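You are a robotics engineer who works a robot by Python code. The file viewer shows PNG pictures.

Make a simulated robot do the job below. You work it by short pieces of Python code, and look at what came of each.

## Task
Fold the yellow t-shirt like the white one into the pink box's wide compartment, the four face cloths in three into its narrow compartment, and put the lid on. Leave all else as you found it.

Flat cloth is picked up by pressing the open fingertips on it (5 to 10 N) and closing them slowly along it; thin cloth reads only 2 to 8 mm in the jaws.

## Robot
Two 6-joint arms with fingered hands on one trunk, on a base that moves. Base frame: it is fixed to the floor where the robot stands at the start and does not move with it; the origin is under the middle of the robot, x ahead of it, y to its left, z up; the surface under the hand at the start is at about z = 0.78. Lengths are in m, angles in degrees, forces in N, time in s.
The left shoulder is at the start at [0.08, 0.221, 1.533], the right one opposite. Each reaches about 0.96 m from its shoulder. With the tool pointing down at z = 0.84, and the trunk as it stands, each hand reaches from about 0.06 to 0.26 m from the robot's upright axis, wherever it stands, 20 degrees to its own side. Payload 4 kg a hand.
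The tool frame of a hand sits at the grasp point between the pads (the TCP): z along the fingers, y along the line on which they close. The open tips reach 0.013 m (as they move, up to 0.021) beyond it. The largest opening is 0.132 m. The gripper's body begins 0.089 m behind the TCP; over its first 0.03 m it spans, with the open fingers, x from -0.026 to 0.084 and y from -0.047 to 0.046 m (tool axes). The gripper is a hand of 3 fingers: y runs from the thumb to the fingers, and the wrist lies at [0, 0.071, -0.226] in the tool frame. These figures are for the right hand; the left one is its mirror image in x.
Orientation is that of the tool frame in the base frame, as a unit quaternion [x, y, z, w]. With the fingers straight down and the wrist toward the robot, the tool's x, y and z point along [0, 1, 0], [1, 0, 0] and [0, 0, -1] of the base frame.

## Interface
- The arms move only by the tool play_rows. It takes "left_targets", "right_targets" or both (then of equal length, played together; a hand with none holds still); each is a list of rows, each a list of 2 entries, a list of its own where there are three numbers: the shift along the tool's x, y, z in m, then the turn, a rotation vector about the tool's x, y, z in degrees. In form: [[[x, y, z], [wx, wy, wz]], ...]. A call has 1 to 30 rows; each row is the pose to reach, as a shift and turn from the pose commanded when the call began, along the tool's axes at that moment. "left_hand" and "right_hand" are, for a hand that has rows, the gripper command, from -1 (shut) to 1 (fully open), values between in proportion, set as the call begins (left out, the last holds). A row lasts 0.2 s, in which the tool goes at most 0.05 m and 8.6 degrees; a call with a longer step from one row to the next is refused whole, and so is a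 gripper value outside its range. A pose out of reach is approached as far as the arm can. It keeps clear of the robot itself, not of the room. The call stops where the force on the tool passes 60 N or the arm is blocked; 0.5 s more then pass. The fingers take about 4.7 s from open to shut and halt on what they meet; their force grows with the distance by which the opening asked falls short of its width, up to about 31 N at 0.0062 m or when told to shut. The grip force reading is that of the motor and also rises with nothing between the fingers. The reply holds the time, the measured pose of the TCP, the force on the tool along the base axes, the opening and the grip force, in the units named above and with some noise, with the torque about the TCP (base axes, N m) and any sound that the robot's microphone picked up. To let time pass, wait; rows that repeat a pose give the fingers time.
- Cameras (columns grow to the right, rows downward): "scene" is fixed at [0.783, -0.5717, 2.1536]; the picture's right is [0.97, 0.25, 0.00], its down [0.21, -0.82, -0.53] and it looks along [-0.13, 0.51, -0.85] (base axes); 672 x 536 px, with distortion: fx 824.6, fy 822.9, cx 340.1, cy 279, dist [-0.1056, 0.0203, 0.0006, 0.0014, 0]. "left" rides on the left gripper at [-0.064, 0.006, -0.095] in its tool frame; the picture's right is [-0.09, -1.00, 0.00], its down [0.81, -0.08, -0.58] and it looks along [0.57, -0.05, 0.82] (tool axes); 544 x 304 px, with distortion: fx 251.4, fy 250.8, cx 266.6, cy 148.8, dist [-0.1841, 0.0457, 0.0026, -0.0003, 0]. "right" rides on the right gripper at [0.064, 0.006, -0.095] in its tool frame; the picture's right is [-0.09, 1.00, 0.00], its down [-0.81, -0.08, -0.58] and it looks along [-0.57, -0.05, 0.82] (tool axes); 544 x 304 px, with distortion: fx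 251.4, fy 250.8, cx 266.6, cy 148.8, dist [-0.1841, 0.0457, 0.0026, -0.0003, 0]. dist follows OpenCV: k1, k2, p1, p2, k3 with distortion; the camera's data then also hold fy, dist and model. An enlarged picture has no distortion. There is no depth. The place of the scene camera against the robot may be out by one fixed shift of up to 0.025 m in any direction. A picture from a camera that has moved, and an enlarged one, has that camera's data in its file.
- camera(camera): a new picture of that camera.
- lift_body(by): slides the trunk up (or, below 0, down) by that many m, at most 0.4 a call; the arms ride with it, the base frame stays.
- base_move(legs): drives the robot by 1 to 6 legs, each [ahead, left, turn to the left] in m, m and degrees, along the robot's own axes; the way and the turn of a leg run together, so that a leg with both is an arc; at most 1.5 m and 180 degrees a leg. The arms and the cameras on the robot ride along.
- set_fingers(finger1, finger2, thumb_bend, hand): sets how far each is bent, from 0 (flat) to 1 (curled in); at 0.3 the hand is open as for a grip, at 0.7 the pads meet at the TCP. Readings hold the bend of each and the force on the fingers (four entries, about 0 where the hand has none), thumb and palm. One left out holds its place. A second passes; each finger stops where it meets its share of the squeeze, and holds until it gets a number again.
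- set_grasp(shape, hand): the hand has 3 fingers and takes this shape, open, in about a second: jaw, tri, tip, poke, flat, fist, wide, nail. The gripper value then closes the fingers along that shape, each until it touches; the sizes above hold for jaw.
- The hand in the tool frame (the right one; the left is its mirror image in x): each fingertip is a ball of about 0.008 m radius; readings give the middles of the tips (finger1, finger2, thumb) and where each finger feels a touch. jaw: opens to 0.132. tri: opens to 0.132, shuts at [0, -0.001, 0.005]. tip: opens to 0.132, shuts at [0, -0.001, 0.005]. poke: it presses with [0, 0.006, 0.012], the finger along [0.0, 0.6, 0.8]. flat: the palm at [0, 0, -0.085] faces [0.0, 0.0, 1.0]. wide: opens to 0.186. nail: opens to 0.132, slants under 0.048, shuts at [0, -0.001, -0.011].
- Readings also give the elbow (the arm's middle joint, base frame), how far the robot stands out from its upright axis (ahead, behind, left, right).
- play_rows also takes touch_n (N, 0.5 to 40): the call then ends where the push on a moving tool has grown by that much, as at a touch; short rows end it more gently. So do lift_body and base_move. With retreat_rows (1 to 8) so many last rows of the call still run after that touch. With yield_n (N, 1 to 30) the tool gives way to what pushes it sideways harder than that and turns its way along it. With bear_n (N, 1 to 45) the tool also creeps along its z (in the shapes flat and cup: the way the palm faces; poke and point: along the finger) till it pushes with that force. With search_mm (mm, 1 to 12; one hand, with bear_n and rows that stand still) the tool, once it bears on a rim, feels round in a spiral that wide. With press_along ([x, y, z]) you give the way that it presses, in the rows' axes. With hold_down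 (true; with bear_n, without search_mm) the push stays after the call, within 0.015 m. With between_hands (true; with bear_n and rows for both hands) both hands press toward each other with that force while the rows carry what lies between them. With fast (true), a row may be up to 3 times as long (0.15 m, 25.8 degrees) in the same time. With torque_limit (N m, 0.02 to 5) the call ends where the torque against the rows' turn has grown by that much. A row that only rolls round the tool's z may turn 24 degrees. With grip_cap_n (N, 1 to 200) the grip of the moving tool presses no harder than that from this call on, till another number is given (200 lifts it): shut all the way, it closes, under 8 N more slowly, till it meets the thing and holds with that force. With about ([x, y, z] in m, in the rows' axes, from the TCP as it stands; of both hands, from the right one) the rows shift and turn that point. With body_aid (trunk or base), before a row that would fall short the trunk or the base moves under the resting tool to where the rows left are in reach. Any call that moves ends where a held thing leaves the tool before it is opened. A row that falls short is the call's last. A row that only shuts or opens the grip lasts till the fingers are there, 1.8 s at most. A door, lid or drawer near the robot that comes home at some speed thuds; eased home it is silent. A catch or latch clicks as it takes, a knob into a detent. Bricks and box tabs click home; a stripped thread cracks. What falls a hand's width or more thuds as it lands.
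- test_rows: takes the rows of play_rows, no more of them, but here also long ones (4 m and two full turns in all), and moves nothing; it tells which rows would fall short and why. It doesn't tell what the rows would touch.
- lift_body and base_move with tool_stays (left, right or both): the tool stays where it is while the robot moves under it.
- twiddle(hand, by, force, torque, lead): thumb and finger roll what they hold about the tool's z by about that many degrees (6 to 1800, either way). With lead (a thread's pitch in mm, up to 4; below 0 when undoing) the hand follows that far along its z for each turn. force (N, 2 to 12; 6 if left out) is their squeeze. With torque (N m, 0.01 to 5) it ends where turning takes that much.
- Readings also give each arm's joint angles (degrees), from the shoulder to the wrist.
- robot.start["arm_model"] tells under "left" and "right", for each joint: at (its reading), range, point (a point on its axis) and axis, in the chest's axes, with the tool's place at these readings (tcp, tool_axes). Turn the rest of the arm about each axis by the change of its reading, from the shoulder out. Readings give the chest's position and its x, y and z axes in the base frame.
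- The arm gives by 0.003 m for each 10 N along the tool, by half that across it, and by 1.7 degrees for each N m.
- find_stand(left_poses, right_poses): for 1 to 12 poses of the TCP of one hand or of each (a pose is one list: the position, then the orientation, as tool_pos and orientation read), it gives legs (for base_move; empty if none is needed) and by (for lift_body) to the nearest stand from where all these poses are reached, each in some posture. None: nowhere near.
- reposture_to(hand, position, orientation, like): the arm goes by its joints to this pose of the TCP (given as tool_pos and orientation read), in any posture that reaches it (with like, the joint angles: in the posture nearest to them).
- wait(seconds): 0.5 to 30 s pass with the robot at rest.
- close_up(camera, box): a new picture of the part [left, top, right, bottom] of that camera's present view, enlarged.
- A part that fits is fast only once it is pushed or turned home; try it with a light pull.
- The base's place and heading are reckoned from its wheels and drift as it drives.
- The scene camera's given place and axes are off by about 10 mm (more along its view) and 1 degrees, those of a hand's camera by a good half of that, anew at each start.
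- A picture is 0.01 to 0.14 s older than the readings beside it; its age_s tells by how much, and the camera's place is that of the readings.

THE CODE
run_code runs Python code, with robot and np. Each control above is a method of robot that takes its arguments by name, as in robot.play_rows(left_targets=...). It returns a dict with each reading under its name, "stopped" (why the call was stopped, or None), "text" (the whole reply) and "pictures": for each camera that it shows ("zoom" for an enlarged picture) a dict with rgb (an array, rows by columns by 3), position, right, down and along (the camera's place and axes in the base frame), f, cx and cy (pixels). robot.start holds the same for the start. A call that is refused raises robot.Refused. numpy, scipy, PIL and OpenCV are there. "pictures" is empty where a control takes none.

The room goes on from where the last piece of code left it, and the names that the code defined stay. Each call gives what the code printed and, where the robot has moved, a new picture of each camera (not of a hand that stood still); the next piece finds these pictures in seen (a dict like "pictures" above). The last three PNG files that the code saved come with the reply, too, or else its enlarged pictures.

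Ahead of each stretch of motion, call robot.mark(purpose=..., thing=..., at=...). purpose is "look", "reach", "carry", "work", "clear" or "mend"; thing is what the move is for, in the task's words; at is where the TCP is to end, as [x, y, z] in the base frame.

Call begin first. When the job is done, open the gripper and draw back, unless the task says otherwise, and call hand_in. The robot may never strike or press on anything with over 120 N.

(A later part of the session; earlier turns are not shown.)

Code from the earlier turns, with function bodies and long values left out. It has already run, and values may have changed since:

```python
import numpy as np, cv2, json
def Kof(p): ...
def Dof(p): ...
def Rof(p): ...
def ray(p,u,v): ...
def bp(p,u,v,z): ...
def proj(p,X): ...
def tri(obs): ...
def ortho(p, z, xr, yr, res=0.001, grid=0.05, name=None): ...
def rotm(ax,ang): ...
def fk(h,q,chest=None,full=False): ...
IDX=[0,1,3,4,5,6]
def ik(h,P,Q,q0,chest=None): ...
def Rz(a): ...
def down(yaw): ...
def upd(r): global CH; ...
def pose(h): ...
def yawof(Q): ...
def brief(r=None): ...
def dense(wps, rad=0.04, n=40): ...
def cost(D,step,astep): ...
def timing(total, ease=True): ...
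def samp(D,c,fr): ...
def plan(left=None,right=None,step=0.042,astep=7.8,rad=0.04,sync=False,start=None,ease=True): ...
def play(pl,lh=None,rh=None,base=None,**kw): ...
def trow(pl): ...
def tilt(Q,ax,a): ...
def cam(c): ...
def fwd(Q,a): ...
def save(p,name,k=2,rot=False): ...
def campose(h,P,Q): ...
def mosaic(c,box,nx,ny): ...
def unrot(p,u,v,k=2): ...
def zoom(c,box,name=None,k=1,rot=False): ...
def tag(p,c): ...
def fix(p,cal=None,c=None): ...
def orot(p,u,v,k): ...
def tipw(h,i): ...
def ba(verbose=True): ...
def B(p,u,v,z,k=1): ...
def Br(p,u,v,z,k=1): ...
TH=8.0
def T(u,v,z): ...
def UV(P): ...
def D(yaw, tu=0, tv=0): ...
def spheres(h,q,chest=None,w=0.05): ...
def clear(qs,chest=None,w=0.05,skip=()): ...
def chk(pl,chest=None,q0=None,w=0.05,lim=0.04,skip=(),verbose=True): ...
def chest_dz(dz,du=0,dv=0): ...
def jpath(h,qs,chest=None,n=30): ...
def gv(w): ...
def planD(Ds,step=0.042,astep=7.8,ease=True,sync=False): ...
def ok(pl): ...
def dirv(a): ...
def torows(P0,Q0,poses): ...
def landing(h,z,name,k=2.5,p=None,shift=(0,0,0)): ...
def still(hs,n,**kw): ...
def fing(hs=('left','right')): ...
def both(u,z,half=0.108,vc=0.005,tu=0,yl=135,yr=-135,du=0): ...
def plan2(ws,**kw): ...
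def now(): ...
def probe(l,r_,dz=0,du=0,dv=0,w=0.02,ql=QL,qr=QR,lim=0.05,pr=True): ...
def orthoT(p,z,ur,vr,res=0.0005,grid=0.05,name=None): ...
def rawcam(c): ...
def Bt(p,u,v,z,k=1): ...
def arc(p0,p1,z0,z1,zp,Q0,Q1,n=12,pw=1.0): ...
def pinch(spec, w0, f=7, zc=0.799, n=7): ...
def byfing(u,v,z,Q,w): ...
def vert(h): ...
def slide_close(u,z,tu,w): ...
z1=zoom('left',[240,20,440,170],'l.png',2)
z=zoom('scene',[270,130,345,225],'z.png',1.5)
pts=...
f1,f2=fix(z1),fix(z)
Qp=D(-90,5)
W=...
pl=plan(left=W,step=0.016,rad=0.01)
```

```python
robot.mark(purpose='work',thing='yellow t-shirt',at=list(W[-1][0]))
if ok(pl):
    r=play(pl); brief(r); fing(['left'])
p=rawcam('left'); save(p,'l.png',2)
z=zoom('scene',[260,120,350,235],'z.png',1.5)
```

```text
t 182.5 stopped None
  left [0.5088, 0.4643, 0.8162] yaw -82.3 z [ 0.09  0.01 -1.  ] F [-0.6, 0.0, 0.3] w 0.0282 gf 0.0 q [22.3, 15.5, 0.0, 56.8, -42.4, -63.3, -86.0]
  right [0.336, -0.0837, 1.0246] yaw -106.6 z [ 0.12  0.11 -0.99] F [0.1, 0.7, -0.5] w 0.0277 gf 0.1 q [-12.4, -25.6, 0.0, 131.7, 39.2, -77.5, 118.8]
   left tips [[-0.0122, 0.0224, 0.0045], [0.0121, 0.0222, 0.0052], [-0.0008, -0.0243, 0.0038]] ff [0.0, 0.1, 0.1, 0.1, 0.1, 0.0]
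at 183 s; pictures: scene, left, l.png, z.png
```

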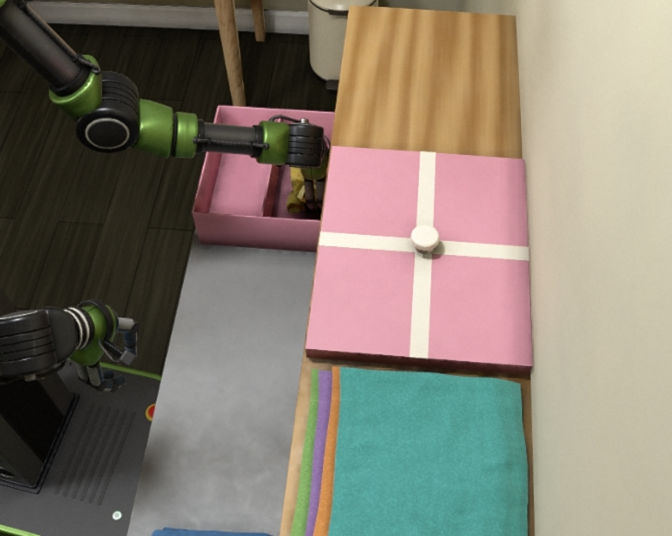

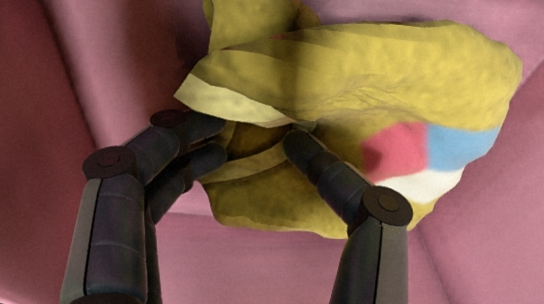

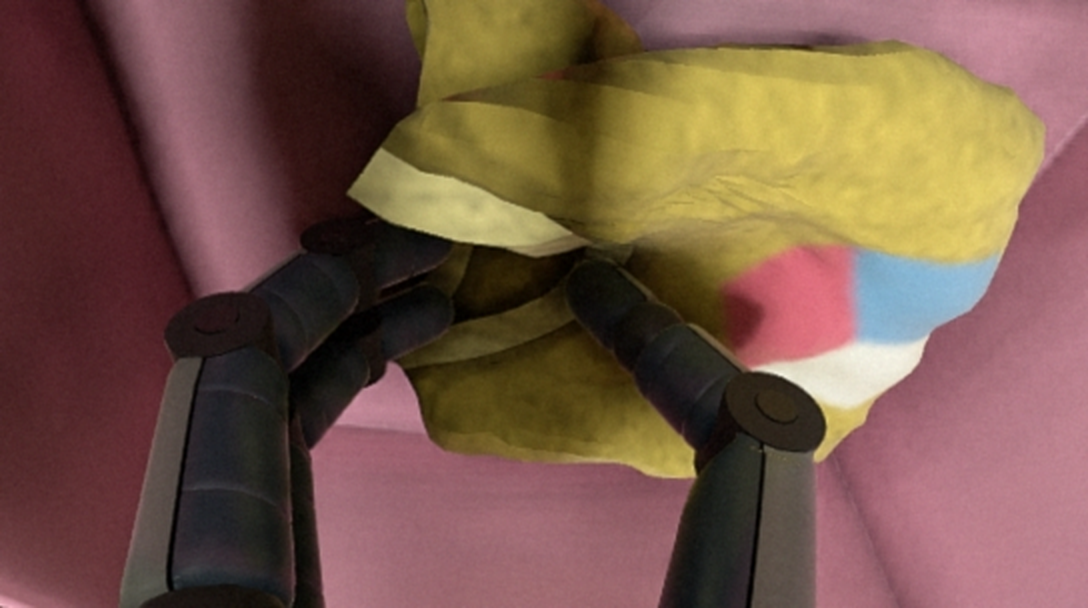

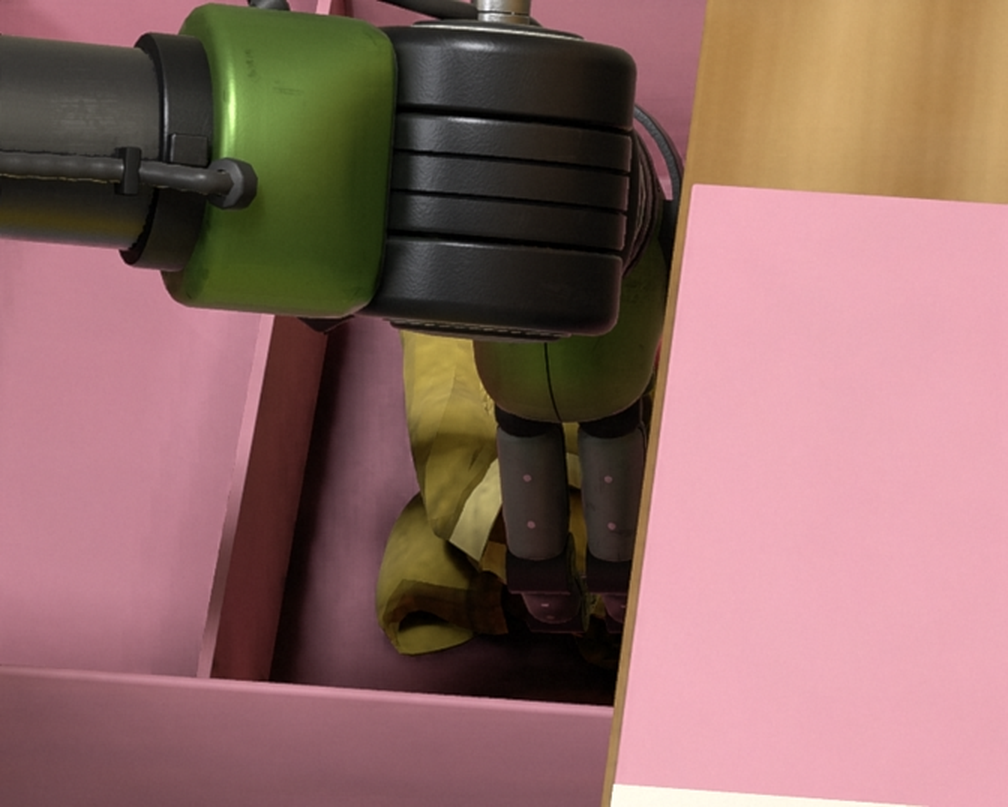

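```python
W=[(T(0.567,0.389,0.85),Qp),(T(0.545,0.395,0.90),D(-90,6))]
pl=plan(left=W,step=0.02,rad=0.02)
q=chk(pl,w=0.028)
robot.mark(purpose='work',thing='yellow t-shirt',at=list(W[-1][0]))
if ok(pl):
    r=play(pl); brief(r)
p=rawcam('left'); save(p,'l.png',2)
z=zoom('scene',[260,120,350,235],'z.png',1.5)
```

```text
left rows 6 err 0.0000@2 dq 6 end [ 24.   7.  82. -38. -75. -98.] min [ 22.   7.  59. -42. -75. -98.] max [ 24.  15.  82. -38. -65. -87.]
  close: {'l:bD': (0.037, 'cam', 0), 'l:shelf': (0.027, 'wrist', 2)}
t 185.1 stopped None
  left [0.4852, 0.4667, 0.9004] yaw -82.0 z [ 0.1   0.02 -0.99] F [-0.4, 0.2, 0.0] w 0.0282 gf 0.0 q [23.5, 7.1, 0.0, 82.3, -38.7, -74.9, -97.8]
  right [0.3362, -0.0838, 1.0245] yaw -106.6 z [ 0.12  0.11 -0.99] F [0.3, 0.5, -0.3] w 0.0277 gf 0.1 q [-12.4, -25.5, 0.0, 131.7, 39.2, -77.5, 118.8]
at 185 s; pictures: scene, left, l.png, z.png
```

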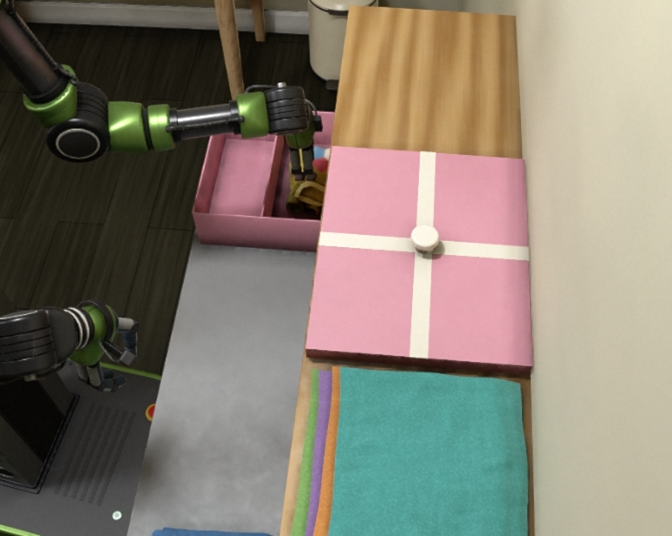

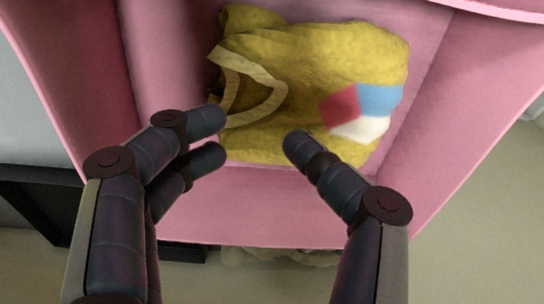

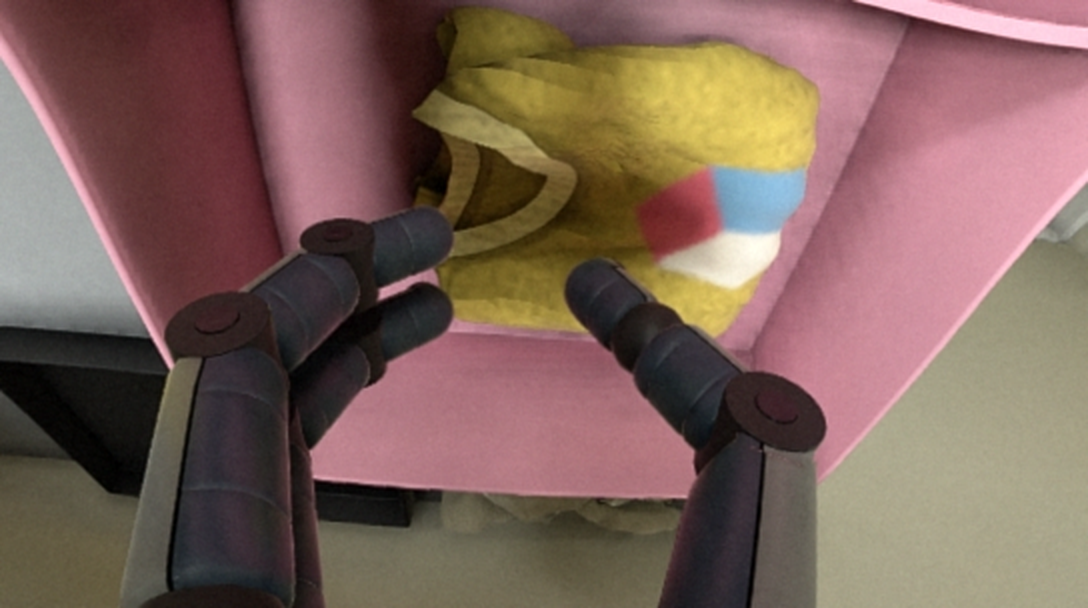

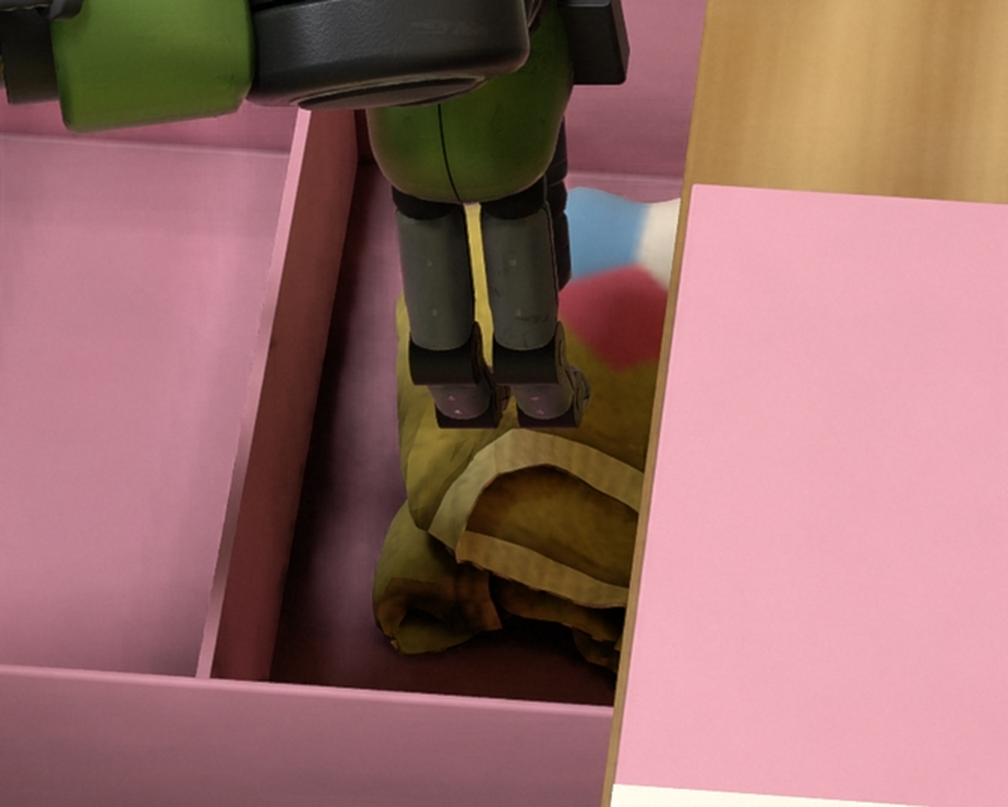

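```python
f1,f2=fix(p),fix(z)
pts={'printc':((722,232),(637,266)),'collarnear':((438,90),(427,530)),'collarin':((415,113),(460,562)),'redtip':((637,207),(622,368)),'hemnear':((440,25),(395,650))}
for k,(a,b) in pts.items():
    o=tri([(f1,a[0]/2,a[1]/2),(f2,b[0]/1.5,b[1]/1.5)])
    print(k,UV(o[0]).round(3),np.round(o[1],4))
orthoT(p,0.818,(0.46,0.70),(0.30,0.56),res=0.0003,name='o.png')
z1=zoom('left',[190,0,430,180],'l.png',2)
```

```text
printc [0.567 0.481 0.829] [0.0007 0.0007]
collarnear [0.517 0.368 0.838] [0.0003 0.0003]
collarin [0.527 0.36  0.834] [0.0007 0.0007]
redtip [0.565 0.447 0.821] [0.0018 0.0018]
hemnear [0.506 0.361 0.789] [0.0008 0.0008]
at 185 s; pictures: o.png, l.png
```

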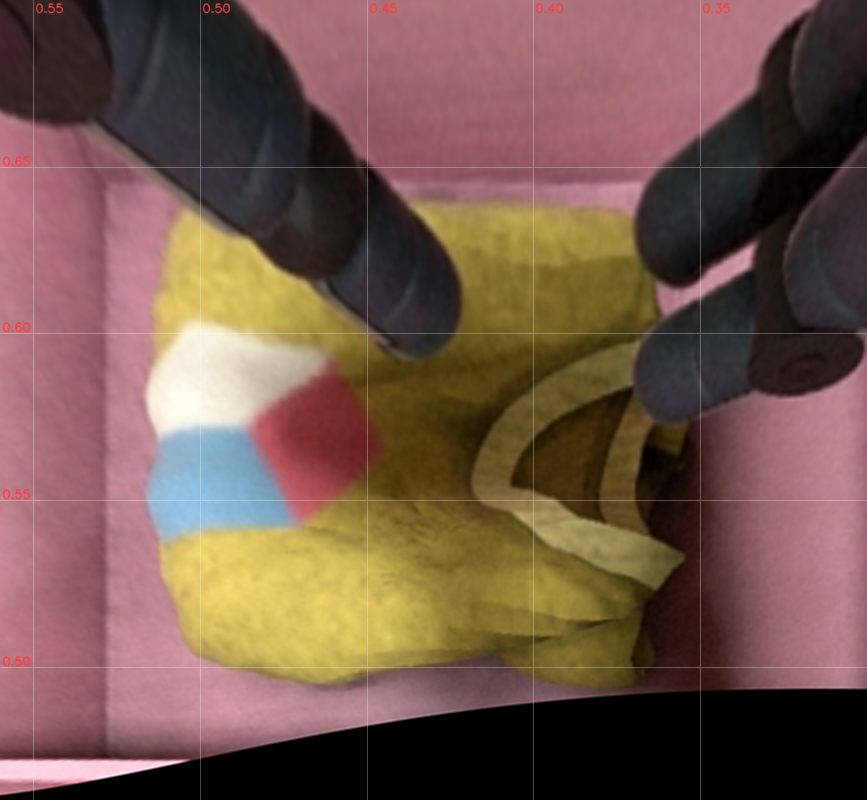

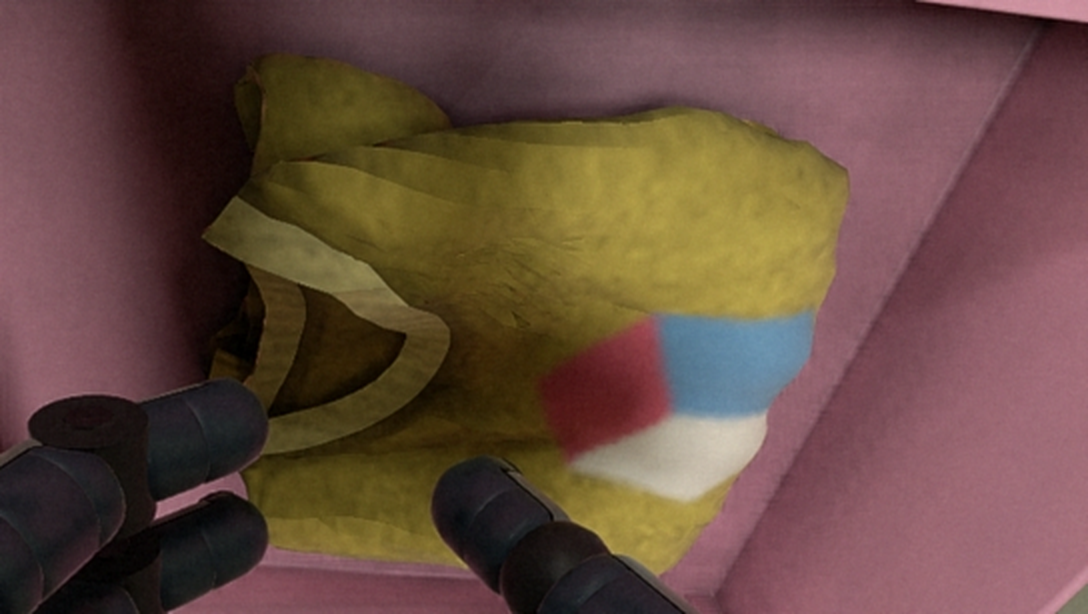

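```python
Qp=D(-90,2)
W=[(T(0.527,0.404,0.86),Qp),(T(0.524,0.405,0.812),Qp)]
pl=plan(left=W,step=0.016,rad=0.02)
q=chk(pl,w=0.028)
W3=[(T(0.524,0.405,0.86),Qp),(T(0.50,0.37,0.95),D(-90,6))]
pl3=plan(left=W3,step=0.025,rad=0.02,start={'left':W[-1]})
q=chk(pl3,w=0.028,q0=q)
```

```text
left rows 8 err 0.0000@5 dq 3 end [ 25.  11.  62. -42. -65. -91.] min [ 24.   8.  62. -42. -74. -98.] max [ 25.  11.  81. -39. -65. -91.]
  close: {'l:shelf': (0.036, 'wrist', 0), 'l:bD': (0.023, 'cam', 7)}
left rows 8 err 0.0000@2 dq 6 end [  22.   -1.  100.  -37.  -84. -103.] min [  22.   -1.   65.  -41.  -84. -103.] max [ 25.  10. 100. -37. -66. -92.]
  close: {'l:bD': (0.028, 'tip', 3)}
at 185 s; pictures: none, as the robot has not moved
```

```python
robot.mark(purpose='work',thing='yellow t-shirt',at=list(W[-1][0]))
pl['left']+= [pl['left'][-1]]*2
if ok(pl):
    r=play(pl); brief(r)
    p0=rawcam('left'); save(p0,'l0.png',2)
    W3=[(T(0.524,0.405,0.86),Qp),(T(0.50,0.385,0.955),D(-90,6))]
    pl3=plan(left=W3,step=0.025,rad=0.02)
    robot.mark(purpose='clear',thing='yellow t-shirt',at=list(W3[-1][0]))
    r=play(pl3); brief(r)
p=rawcam('left'); z1=zoom('left',[150,10,410,180],'l.png',2)
z=zoom('scene',[260,120,350,235],'z.png',1.5)
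```

```text
t 187.2 stopped None
  left [0.463, 0.4736, 0.8128] yaw -82.0 z [ 0.04  0.01 -1.  ] F [-0.2, 0.1, 2.8] w 0.0275 gf 0.1 q [25.3, 10.7, 0.0, 62.9, -42.1, -64.7, -90.9]
  right [0.336, -0.084, 1.0245] yaw -106.6 z [ 0.12  0.11 -0.99] F [0.3, 0.6, -0.5] w 0.0277 gf 0.1 q [-12.4, -25.5, 0.0, 131.7, 39.2, -77.5, 118.8]
t 189.5 stopped None
  left [0.4416, 0.4513, 0.9545] yaw -82.1 z [ 0.1   0.01 -0.99] F [-0.1, 0.3, -0.2] w 0.0282 gf 0.0 q [24.5, 0.1, 0.0, 99.8, -36.5, -83.0, -105.4]
  right [0.3362, -0.0839, 1.0245] yaw -106.6 z [ 0.12  0.11 -0.99] F [0.2, 0.6, -0.5] w 0.0277 gf 0.0 q [-12.3, -25.4, 0.0, 131.6, 39.2, -77.6, 118.8]
at 189 s; pictures: scene, left, l0.png, l.png, z.png
```

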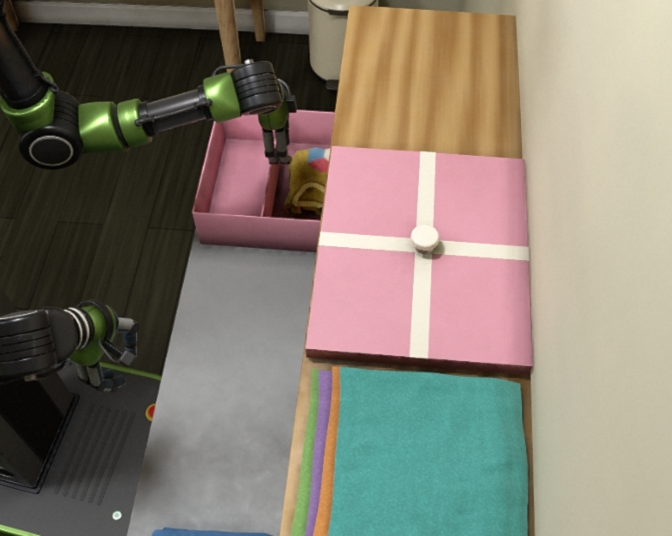

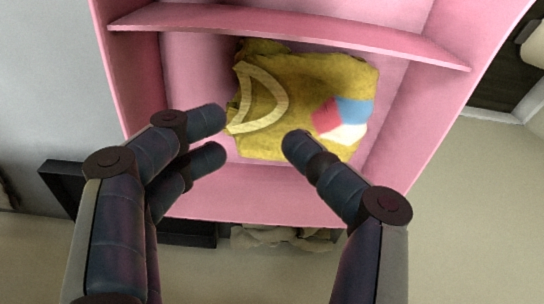

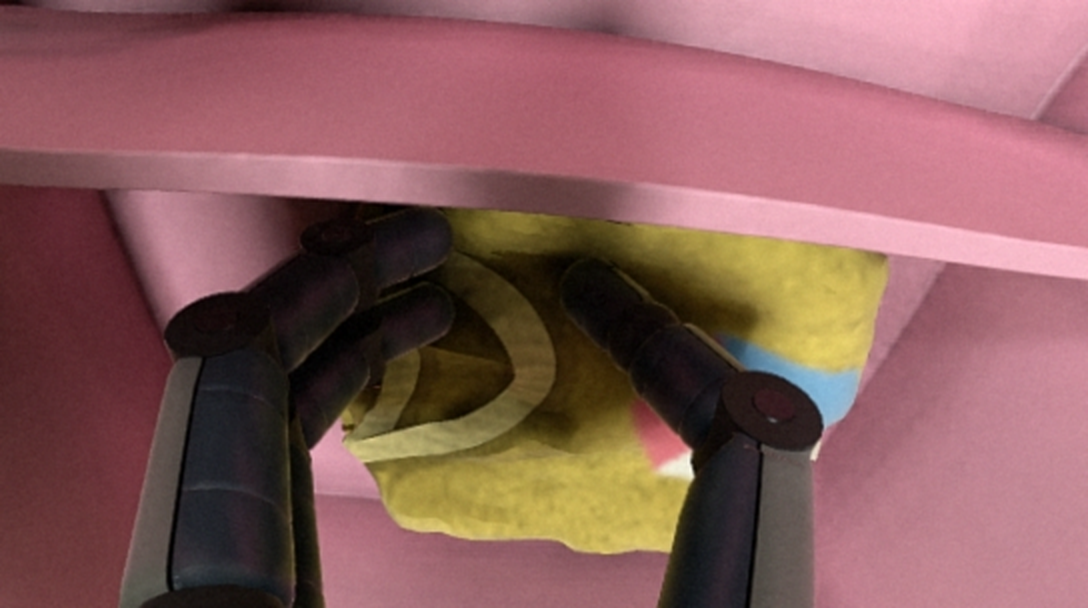

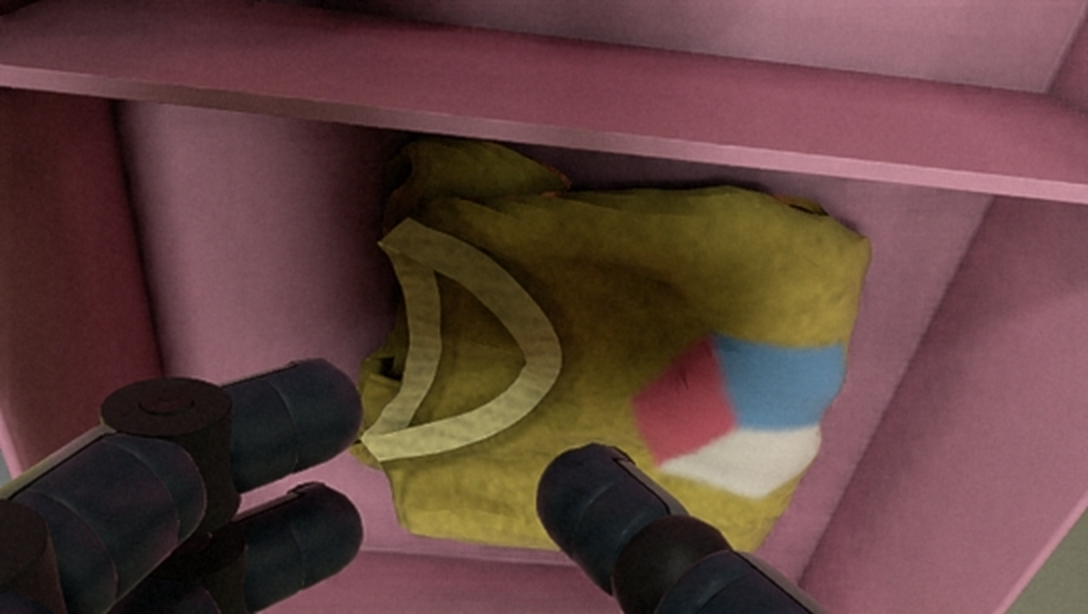

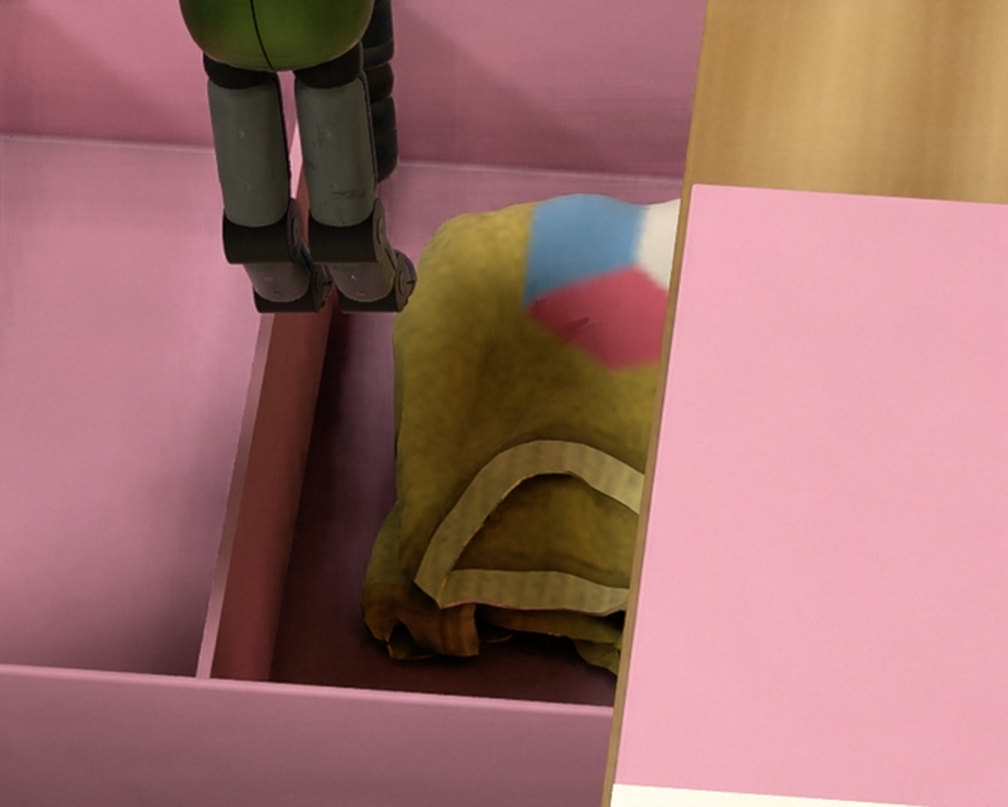

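```python
f1,f2=fix(z1),fix(z)
pts={'printc':((738,430),(637,266)),'collarnear':((409,217),(414,582)),'collarin':((378,243),(441,607)),'redtip':((633,400),(618,370)),'bluered':((710,335),(526,303))}
for k,(a,b) in pts.items():
    o=tri([(f1,a[0]/2,a[1]/2),(f2,b[0]/1.5,b[1]/1.5)])
    print(k,UV(o[0]).round(3),np.round(o[1],4))
orthoT(p,0.812,(0.46,0.70),(0.30,0.56),res=0.0003,name='o.png')
zs=zoom('scene',[270,350,540,536],'z.png',2)
orthoT(zs,1.17,(0.58,0.94),(-0.46,-0.12),res=0.0004,name='o2.png')
```

```text
printc [0.567 0.481 0.829] [0.0005 0.0005]
collarnear [0.512 0.367 0.814] [0.0002 0.0002]
collarin [0.521 0.358 0.814] [0.0004 0.0004]
redtip [0.564 0.446 0.821] [0.001 0.001]
bluered [0.534 0.463 0.829] [0.0016 0.0016]
at 189 s; pictures: o.png, z.png, o2.png
```

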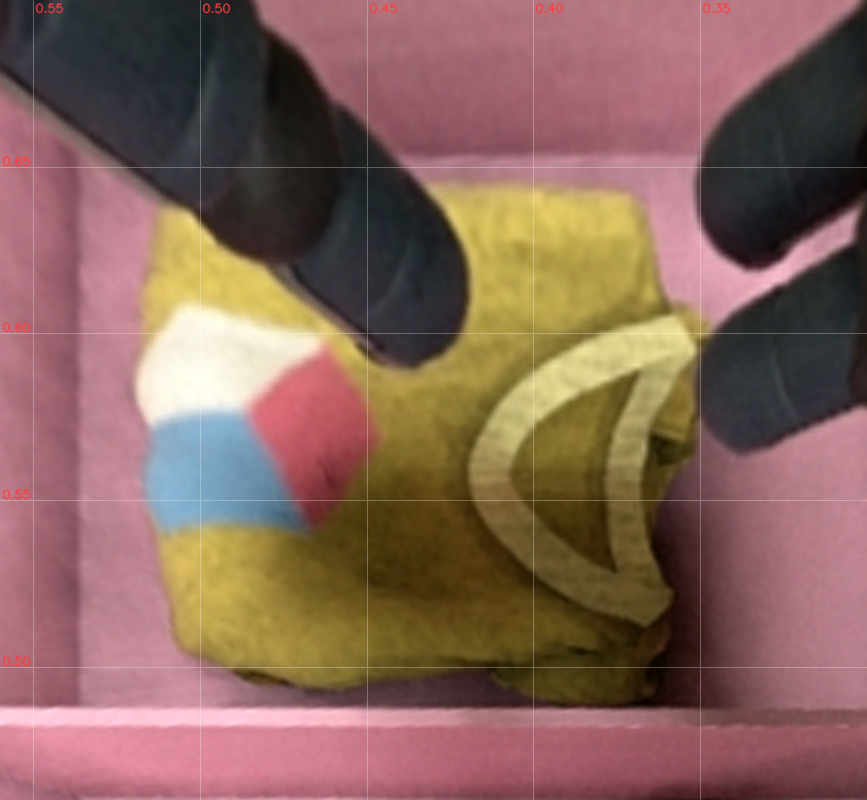

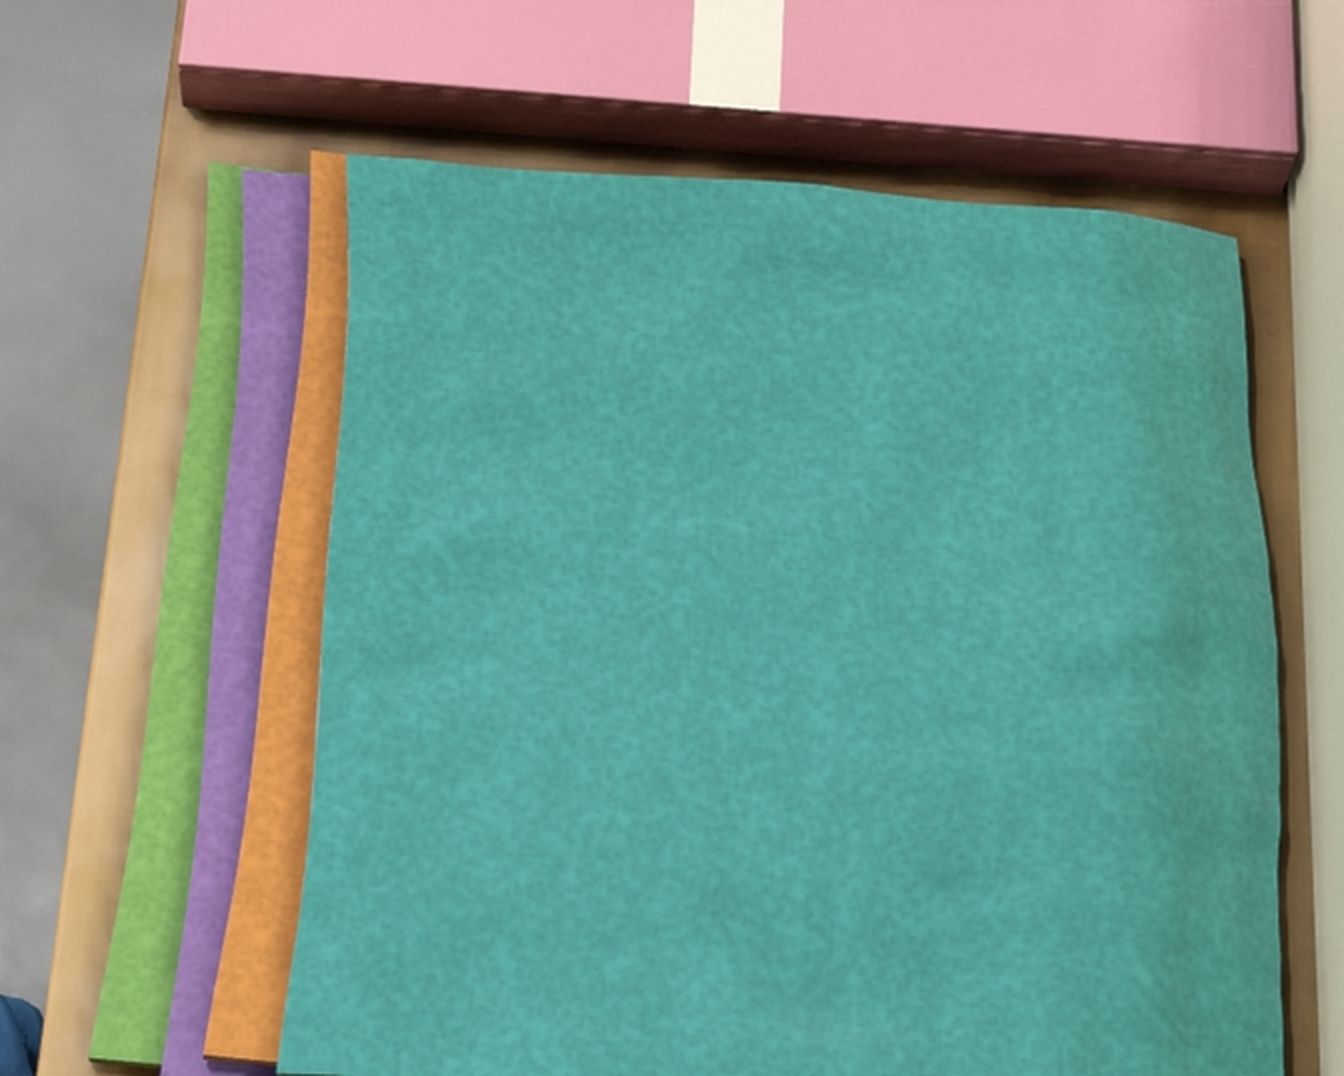

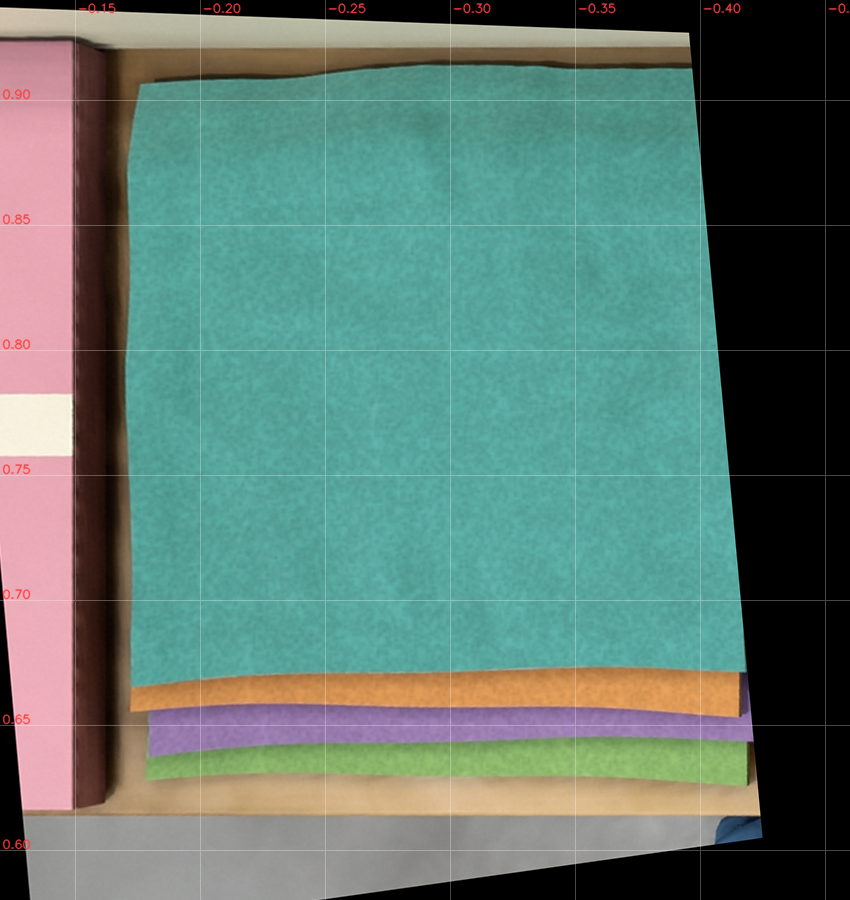

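```python
def chest_at(du,dv,psi,dz): # psi: heading in table frame
    return (T(du,dv,1.533+dz),Rz(TH+psi))
def solve(h,P,Q,ch,fam):
    s=1 if h=='left' else -1
    seeds={'in':[0,0,0,80,-30*s,-50,-140*s],'out':[0,0,0,80,35*s,-50,140*s],'mid':[0,0,0,80,0,-100,0]}
    return ik(h,P,Q,seeds[fam],ch)
def pr2(l,r_,ch,fam,w=0.04,lim=0.03,label=''):
    qs={}; s=label
    for h,g in(('left',l),('right',r_)):
        qs[h],e=solve(h,g[0],g[1],ch,fam); s+=' %s%s e%.3f'%(h[0],qs[h][IDX].round(0),e)
    c={k:(round(float(v[0]),3),v[1]) for k,v in clear(qs,ch,w).items() if v[0]<lim and 'table' not in k and 'stack' not in k}
    print(s,c); return qs
print('yaw0 shelf')
for tu in (0,15,30):
  for du,dv in ((0,-0.1),(0.1,-0.1),(0.1,0.1)):
    pr2((T(0.685,-0.21,1.18),D(0,tu)),(T(0.685,-0.38,1.18),D(0,tu)),chest_at(du,dv,0,0.05),'mid',label='tu%d %s'%(tu,(du,dv)))
print('yaw180 in shelf')
for du,dv in ((0,-0.29),(0,-0.2),(0.1,-0.29),(-0.1,-0.29)):
    pr2((T(0.685,-0.225,1.18),D(180)),(T(0.685,-0.365,1.18),D(180)),chest_at(du,dv,0,0.05),'in',label='%s'%((du,dv),))
print('yaw180 in box')
for du,dv in ((0,0.42),(0,0.3),(-0.1,0.42),(-0.1,0.3)):
  for dz in (0,-0.15):
    pr2((T(0.39,0.485,0.82),D(180)),(T(0.39,0.355,0.82),D(180)),chest_at(du,dv,0,dz),'in',w=0.01,label='%s'%((du,dv,dz),))
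```

```text
yaw0 shelf
tu0 (0, -0.1) l[ -26.   71.   12.   18. -114.   29.] e0.043 r[   5.   74.    2.   -4. -115.   -6.] e0.019 {'l:shelf': (0.022, 'tip'), 'l:lid': (0.028, 'tip'), 'r:shelf': (0.005, 'tip')}
tu0 (0.1, -0.1) l[ -30.   74.    2.   20. -114.   32.] e0.023 r[   6.   70.    2.   -4. -115.   -7.] e0.101 {'l:shelf': (0.011, 'tip'), 'r:shelf': (-0.009, 'tip'), 'r:wall': (0.013, 'wrist')}
tu0 (0.1, 0.1) l[ -43.   71.   12.   27. -105.   44.] e0.066 r[  24.   73.    2.  -17. -115.  -27.] e0.049 {'l:shelf': (0.026, 'tip'), 'l:lid': (0.013, 'tip'), 'r:shelf': (-0.004, 'tip')}
tu15 (0, -0.1) l[ -28.   68.   18.   12. -108.   30.] e0.000 r[   5.   68.   15.   -3. -115.   -6.] e0.062 {'l:shelf': (0.01, 'tip'), 'r:shelf': (-0.001, 'tip')}
tu15 (0.1, -0.1) l[ -33.   60.   31.   15. -115.   38.] e0.063 r[   7.   16.   94.   -4. -115.   -9.] e0.142 {'l:shelf': (-0.008, 'tip'), 'r:shelf': (-0.012, 'fing')}
tu15 (0.1, 0.1) l[-46.  71.  12.  18. -97.  45.] e0.031 r[  27.   67.   16.  -12. -115.  -30.] e0.094 {'l:shelf': (0.014, 'tip'), 'l:lid': (0.027, 'tip'), 'r:shelf': (-0.008, 'tip')}
tu30 (0, -0.1) l[ -31.   48.   56.    6. -113.   33.] e0.000 r[   6.   31.   80.   -1. -115.   -7.] e0.053 {'l:shelf': (0.004, 'tip'), 'r:shelf': (-0.011, 'fing'), 'arms': (0.018, 'cam-cam')}
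tu30 (0.1, -0.1) l[ -37.   33.   79.    6. -115.   40.] e0.042 r[   8.   10.  107.   -1. -115.   -8.] e0.083 {'l:shelf': (-0.009, 'tip'), 'r:shelf': (-0.011, 'fing'), 'arms': (0.008, 'cam-cam')}
tu30 (0.1, 0.1) l[-49.  69.  16.   8. -91.  49.] e0.000 r[  30.   24.   90.   -5. -115.  -33.] e0.061 {'l:shelf': (0.004, 'tip'), 'r:shelf': (-0.012, 'fing'), 'arms': (0.027, 'cam-cam')}
yaw180 in shelf
(0, -0.29) l[ -16.   33.   83.  -11.  -78. -165.] e0.000 r[ -9.  31.  85.   5. -75. 172.] e0.100 {'l:shelf': (0.017, 'tip'), 'r:shelf': (0.011, 'tip')}
(0, -0.2) l[ -25.   38.   75.  -16.  -76. -157.] e0.000 r[ -2.  30.  88.   5. -77. 172.] e0.061 {'l:shelf': (0.017, 'tip'), 'r:shelf': (0.013, 'tip')}
(0.1, -0.29) l[ -20.   19.  105.  -12.  -86. -164.] e0.000 r[-10.  17. 107.   3. -84. 172.] e0.110 {'l:shelf': (0.017, 'tip'), 'r:shelf': (0.012, 'tip')}
(-0.1, -0.29) l[ -14.   50.   51.  -10.  -63. -165.] e0.000 r[ -8.  52.  47.   8. -59. 172.] e0.087 {'l:shelf': (0.017, 'tip'), 'r:shelf': (0.008, 'tip')}
yaw180 in box
(0, 0.42, 0) l[ -33.  -12.   89.  -29.  -46. -133.] e0.000 r[-11. -16.  88.  17. -31. 172.] e0.099 {'l:bL': (0.026, 'cam'), 'l:bN': (0.003, 'fing'), 'l:bD': (0.026, 'fing'), 'r:bR': (-0.012, 'fing'), 'r:bN': (0.008, 'fing'), 'r:bD': (0.019, 'fing')}
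(0, 0.42, -0.15) l[ -33.  -14.  116.  -22.  -69. -145.] e0.000 r[ -7. -21. 118.  14. -54. 172.] e0.117 {'l:bL': (0.026, 'cam'), 'l:bN': (0.003, 'fing'), 'l:bD': (0.026, 'fing'), 'r:bR': (-0.012, 'fing'), 'r:bN': (0.005, 'fing'), 'r:bD': (0.023, 'fing')}
(0, 0.3, 0) l[  -8.  -18.   94.   -9.  -37. -166.] e0.000 r[-23.  -6.  74.  26. -22. 172.] e0.158 {'l:bL': (0.026, 'cam'), 'l:bN': (0.003, 'fing'), 'l:bD': (0.026, 'fing'), 'r:bR': (-0.012, 'fing'), 'r:bN': (0.029, 'fing'), 'r:bD': (-0.001, 'fing')}
(0, 0.3, -0.15) l[  -8.  -21.  122.   -6.  -61. -171.] e0.000 r[-18. -15. 109.  20. -48. 172.] e0.185 {'l:bL': (0.026, 'cam'), 'l:bN': (0.003, 'fing'), 'l:bD': (0.026, 'fing'), 'r:bR': (-0.0, 'fing'), 'r:bD': (0.007, 'fing')}
(-0.1, 0.42, 0) l[ -25.    2.   75.  -23.  -42. -143.] e0.000 r[-10.  -0.  74.  15. -32. 172.] e0.091 {'l:bL': (0.026, 'cam'), 'l:bN': (0.003, 'fing'), 'l:bD': (0.026, 'fing'), 'r:bR': (-0.005, 'fing'), 'r:bN': (0.01, 'fing'), 'r:bD': (0.018, 'fing')}
(-0.1, 0.42, -0.15) l[ -25.   -1.  103.  -17.  -66. -154.] e0.000 r[ -8.  -5. 104.  12. -58. 172.] e0.110 {'l:bL': (0.026, 'cam'), 'l:bN': (0.003, 'fing'), 'l:bD': (0.026, 'fing'), 'r:bR': (-0.009, 'tip'), 'r:bN': (0.009, 'fing'), 'r:bD': (0.02, 'fing')}
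(-0.1, 0.3, 0) l[  -6.   -3.   81.   -6.  -38. -170.] e0.000 r[-40.  42.   2. 120.  30.  90.] e0.057 {'l:bL': (0.026, 'cam'), 'l:bN': (0.003, 'fing'), 'l:bD': (0.026, 'fing'), 'r:bR': (0.023, 'cam'), 'r:bD': (-0.003, 'fing'), 'arms': (-0.005, 'wrist-wrist')}
(-0.1, 0.3, -0.15) l[  -7.   -6.  108.   -5.  -63. -172.] e0.005 r[-18.   2.  94.  16. -51. 172.] e0.169 {'l:bL': (0.027, 'cam'), 'l:bN': (0.002, 'fing'), 'l:bD': (0.026, 'fing'), 'r:bR': (-0.009, 'tip'), 'r:bD': (0.001, 'fing')}
at 189 s; pictures: none, as the robot has not moved
```

```python
def solve(h,P,Q,ch,fam):
    seeds={'in':[0,0,0,80,-10,-50,-150],'out':[0,0,0,80,10,-50,150],'mid':[0,0,0,80,0,-100,0]}
    return ik(h,P,Q,seeds[fam],ch)
print('yaw180 in shelf')
for du,dv in ((0,-0.29),(0,-0.2),(0,-0.1),(-0.05,-0.29)):
    pr2((T(0.685,-0.225,1.18),D(180)),(T(0.685,-0.365,1.18),D(180)),chest_at(du,dv,0,0.05),'in',label='%s'%((du,dv),))
print('yaw180 in box')
for du,dv in ((0,0.42),(0,0.3),(-0.1,0.42),(-0.1,0.3)):
  for dz in (0,-0.15):
    pr2((T(0.39,0.485,0.82),D(180)),(T(0.39,0.355,0.82),D(180)),chest_at(du,dv,0,dz),'in',w=0.01,label='%s'%((du,dv,dz),))
print('rotating base')
for du,dv,psi in ((0,0,-25),(0,0,-15),(0,0.1,-30),(0.05,0.1,-30)):
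    pr2((T(0.685,-0.225,1.18),D(180)),(T(0.685,-0.365,1.18),D(180)),chest_at(du,dv,psi,0.05),'in',label='shelf %s'%((du,dv,psi),))
for du,dv,psi in ((0,0,45),(0,0.1,35),(0,0.2,25),(0,0.2,15)):
    pr2((T(0.39,0.485,0.82),D(180)),(T(0.39,0.355,0.82),D(180)),chest_at(du,dv,psi,-0.05),'in',w=0.01,label='box %s'%((du,dv,psi),))
```

```text
yaw180 in shelf
(0, -0.29) l[ -16.   33.   83.  -11.  -78. -165.] e0.000 r[ -15.   32.   84.  -10.  -78. -166.] e0.000 {'l:shelf': (0.017, 'tip'), 'r:shelf': (0.017, 'tip')}
(0, -0.2) l[ -25.   38.   75.  -16.  -76. -157.] e0.000 r[  -7.   30.   88.   -6.  -78. -172.] e0.012 {'l:shelf': (0.017, 'tip'), 'r:shelf': (0.016, 'tip'), 'arms': (0.023, 'wrist-wrist')}
(0, -0.1) l[ -33.   47.   59.  -22.  -71. -146.] e0.000 r[   1.   29.   88.   -5.  -78. -172.] e0.056 {'l:shelf': (0.017, 'tip'), 'r:shelf': (0.013, 'tip'), 'arms': (-0.003, 'wrist-wrist')}
(-0.05, -0.29) l[ -15.   41.   70.  -10.  -71. -165.] e0.000 r[ -14.   40.   70.   -9.  -72. -166.] e0.000 {'l:shelf': (0.017, 'tip'), 'r:shelf': (0.017, 'tip')}
yaw180 in box
(0, 0.42, 0) l[ -33.  -12.   89.  -29.  -46. -133.] e0.000 r[ -33.  -12.   89.  -29.  -46. -133.] e0.000 {'l:bL': (0.026, 'cam'), 'l:bN': (0.003, 'fing'), 'l:bD': (0.026, 'fing'), 'r:bR': (0.027, 'cam'), 'r:bN': (0.003, 'fing'), 'r:bD': (0.026, 'fing'), 'arms': (0.02, 'wrist-wrist')}
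(0, 0.42, -0.15) l[ -33.  -14.  116.  -22.  -69. -145.] e0.000 r[ -33.  -14.  116.  -22.  -69. -145.] e0.000 {'l:bL': (0.026, 'cam'), 'l:bN': (0.003, 'fing'), 'l:bD': (0.026, 'fing'), 'r:bR': (0.027, 'cam'), 'r:bN': (0.003, 'fing'), 'r:bD': (0.026, 'fing'), 'arms': (0.02, 'wrist-wrist')}
(0, 0.3, 0) l[  -8.  -18.   94.   -9.  -37. -166.] e0.000 r[ -49.    1.   77.  -36.  -54. -115.] e0.000 {'l:bL': (0.026, 'cam'), 'l:bN': (0.003, 'fing'), 'l:bD': (0.026, 'fing'), 'r:bR': (0.027, 'cam'), 'r:bN': (0.003, 'fing'), 'r:bD': (0.026, 'fing'), 'arms': (0.02, 'wrist-wrist')}
(0, 0.3, -0.15) l[  -8.  -21.  122.   -6.  -61. -171.] e0.000 r[ -49.   -2.  105.  -30.  -76. -131.] e0.000 {'l:bL': (0.026, 'cam'), 'l:bN': (0.003, 'fing'), 'l:bD': (0.026, 'fing'), 'r:bR': (0.027, 'cam'), 'r:bN': (0.003, 'fing'), 'r:bD': (0.026, 'fing'), 'arms': (0.02, 'wrist-wrist')}
(-0.1, 0.42, 0) l[ -25.    2.   75.  -23.  -42. -143.] e0.000 r[ -25.    2.   75.  -23.  -42. -143.] e0.000 {'l:bL': (0.026, 'cam'), 'l:bN': (0.003, 'fing'), 'l:bD': (0.026, 'fing'), 'r:bR': (0.027, 'cam'), 'r:bN': (0.003, 'fing'), 'r:bD': (0.026, 'fing'), 'arms': (0.02, 'wrist-wrist')}
(-0.1, 0.42, -0.15) l[ -25.   -1.  103.  -17.  -66. -154.] e0.000 r[ -25.   -1.  103.  -17.  -66. -154.] e0.000 {'l:bL': (0.026, 'cam'), 'l:bN': (0.003, 'fing'), 'l:bD': (0.026, 'fing'), 'r:bR': (0.027, 'cam'), 'r:bN': (0.003, 'fing'), 'r:bD': (0.026, 'fing'), 'arms': (0.02, 'wrist-wrist')}
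(-0.1, 0.3, 0) l[  -6.   -3.   81.   -6.  -38. -170.] e0.000 r[ -39.   13.   61.  -34.  -46. -123.] e0.000 {'l:bL': (0.026, 'cam'), 'l:bN': (0.003, 'fing'), 'l:bD': (0.026, 'fing'), 'r:bR': (0.027, 'cam'), 'r:bN': (0.003, 'fing'), 'r:bD': (0.026, 'fing'), 'arms': (0.02, 'wrist-wrist')}
(-0.1, 0.3, -0.15) l[  -7.   -6.  108.   -5.  -63. -172.] e0.005 r[ -39.    9.   92.  -25.  -70. -139.] e0.000 {'l:bL': (0.027, 'cam'), 'l:bN': (0.002, 'fing'), 'l:bD': (0.026, 'fing'), 'r:bR': (0.027, 'cam'), 'r:bN': (0.003, 'fing'), 'r:bD': (0.026, 'fing'), 'arms': (0.016, 'wrist-wrist')}
rotating base
shelf (0, 0, -25) l[ -16.   39.   72.  -25.  -80. -142.] e0.000 r[ -18.   51.   49.   -7.  -60. -172.] e0.082 {'l:shelf': (0.017, 'tip'), 'r:shelf': (0.009, 'tip'), 'arms': (-0.023, 'wrist-wrist')}
shelf (0, 0, -15) l[ -26.   46.   59.  -26.  -74. -139.] e0.000 r[  -8.   41.   67.   -6.  -68. -172.] e0.087 {'l:shelf': (0.017, 'tip'), 'r:shelf': (0.011, 'tip'), 'arms': (-0.024, 'wrist-wrist')}
shelf (0, 0.1, -30) l[ -18.   48.   55.  -29.  -76. -132.] e0.000 r[ -17.   73.    2.  -14.  -34. -172.] e0.097 {'l:shelf': (0.017, 'tip'), 'r:shelf': (0.004, 'tip'), 'arms': (-0.046, 'wrist-wrist')}
shelf (0.05, 0.1, -30) l[ -21.   42.   67.  -30.  -82. -132.] e0.000 r[ -16.   73.    2.  -14.  -38. -172.] e0.111 {'l:shelf': (0.017, 'tip'), 'r:shelf': (-0.003, 'tip'), 'arms': (-0.05, 'wrist-fore')}
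box (0, 0, 45) l[ -23.   45.    2.  -26.   -7. -172.] e0.116 r[-32.  15.  66. -40. -75. -95.] e0.000 {'l:bL': (0.029, 'cam'), 'l:bD': (-0.014, 'hand'), 'r:bR': (0.027, 'cam'), 'r:bN': (0.003, 'fing'), 'r:bD': (0.026, 'fing'), 'arms': (-0.066, 'fore-wrist')}
box (0, 0.1, 35) l[ -25.    4.   78.  -14.  -40. -172.] e0.096 r[ -37.    6.   79.  -39.  -74. -101.] e0.000 {'l:bN': (0.01, 'fing'), 'l:bD': (0.018, 'fing'), 'r:bR': (0.027, 'cam'), 'r:bN': (0.003, 'fing'), 'r:bD': (0.026, 'fing'), 'arms': (-0.068, 'wrist-wrist')}
box (0, 0.2, 25) l[ -24.   -5.   91.   -9.  -45. -172.] e0.045 r[ -39.   -3.   89.  -38.  -71. -108.] e0.000 {'l:bN': (0.002, 'fing'), 'l:bD': (0.026, 'fing'), 'r:bR': (0.027, 'cam'), 'r:bN': (0.003, 'fing'), 'r:bD': (0.026, 'fing'), 'arms': (-0.026, 'wrist-wrist')}
box (0, 0.2, 15) l[ -14.  -12.   97.   -9.  -44. -172.] e0.045 r[ -47.    3.   82.  -37.  -69. -109.] e0.000 {'l:bN': (0.001, 'fing'), 'l:bD': (0.027, 'fing'), 'r:bR': (0.027, 'cam'), 'r:bN': (0.003, 'fing'), 'r:bD': (0.026, 'fing'), 'arms': (-0.028, 'wrist-wrist')}
at 189 s; pictures: none, as the robot has not moved
```

```python
ps=rawcam('scene'); pr_=rawcam('right'); 
orthoT(ps,0.0,(-0.5,1.0),(-0.3,2.0),res=0.002,grid=0.2,name='o1.png')
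orthoT(pr_,0.0,(-1.0,0.8),(-1.4,1.2),res=0.0025,grid=0.2,name='o2.png')
save(pr_,'r.png',2.2)
```

```text
at 189 s; pictures: o1.png, o2.png, r.png
```

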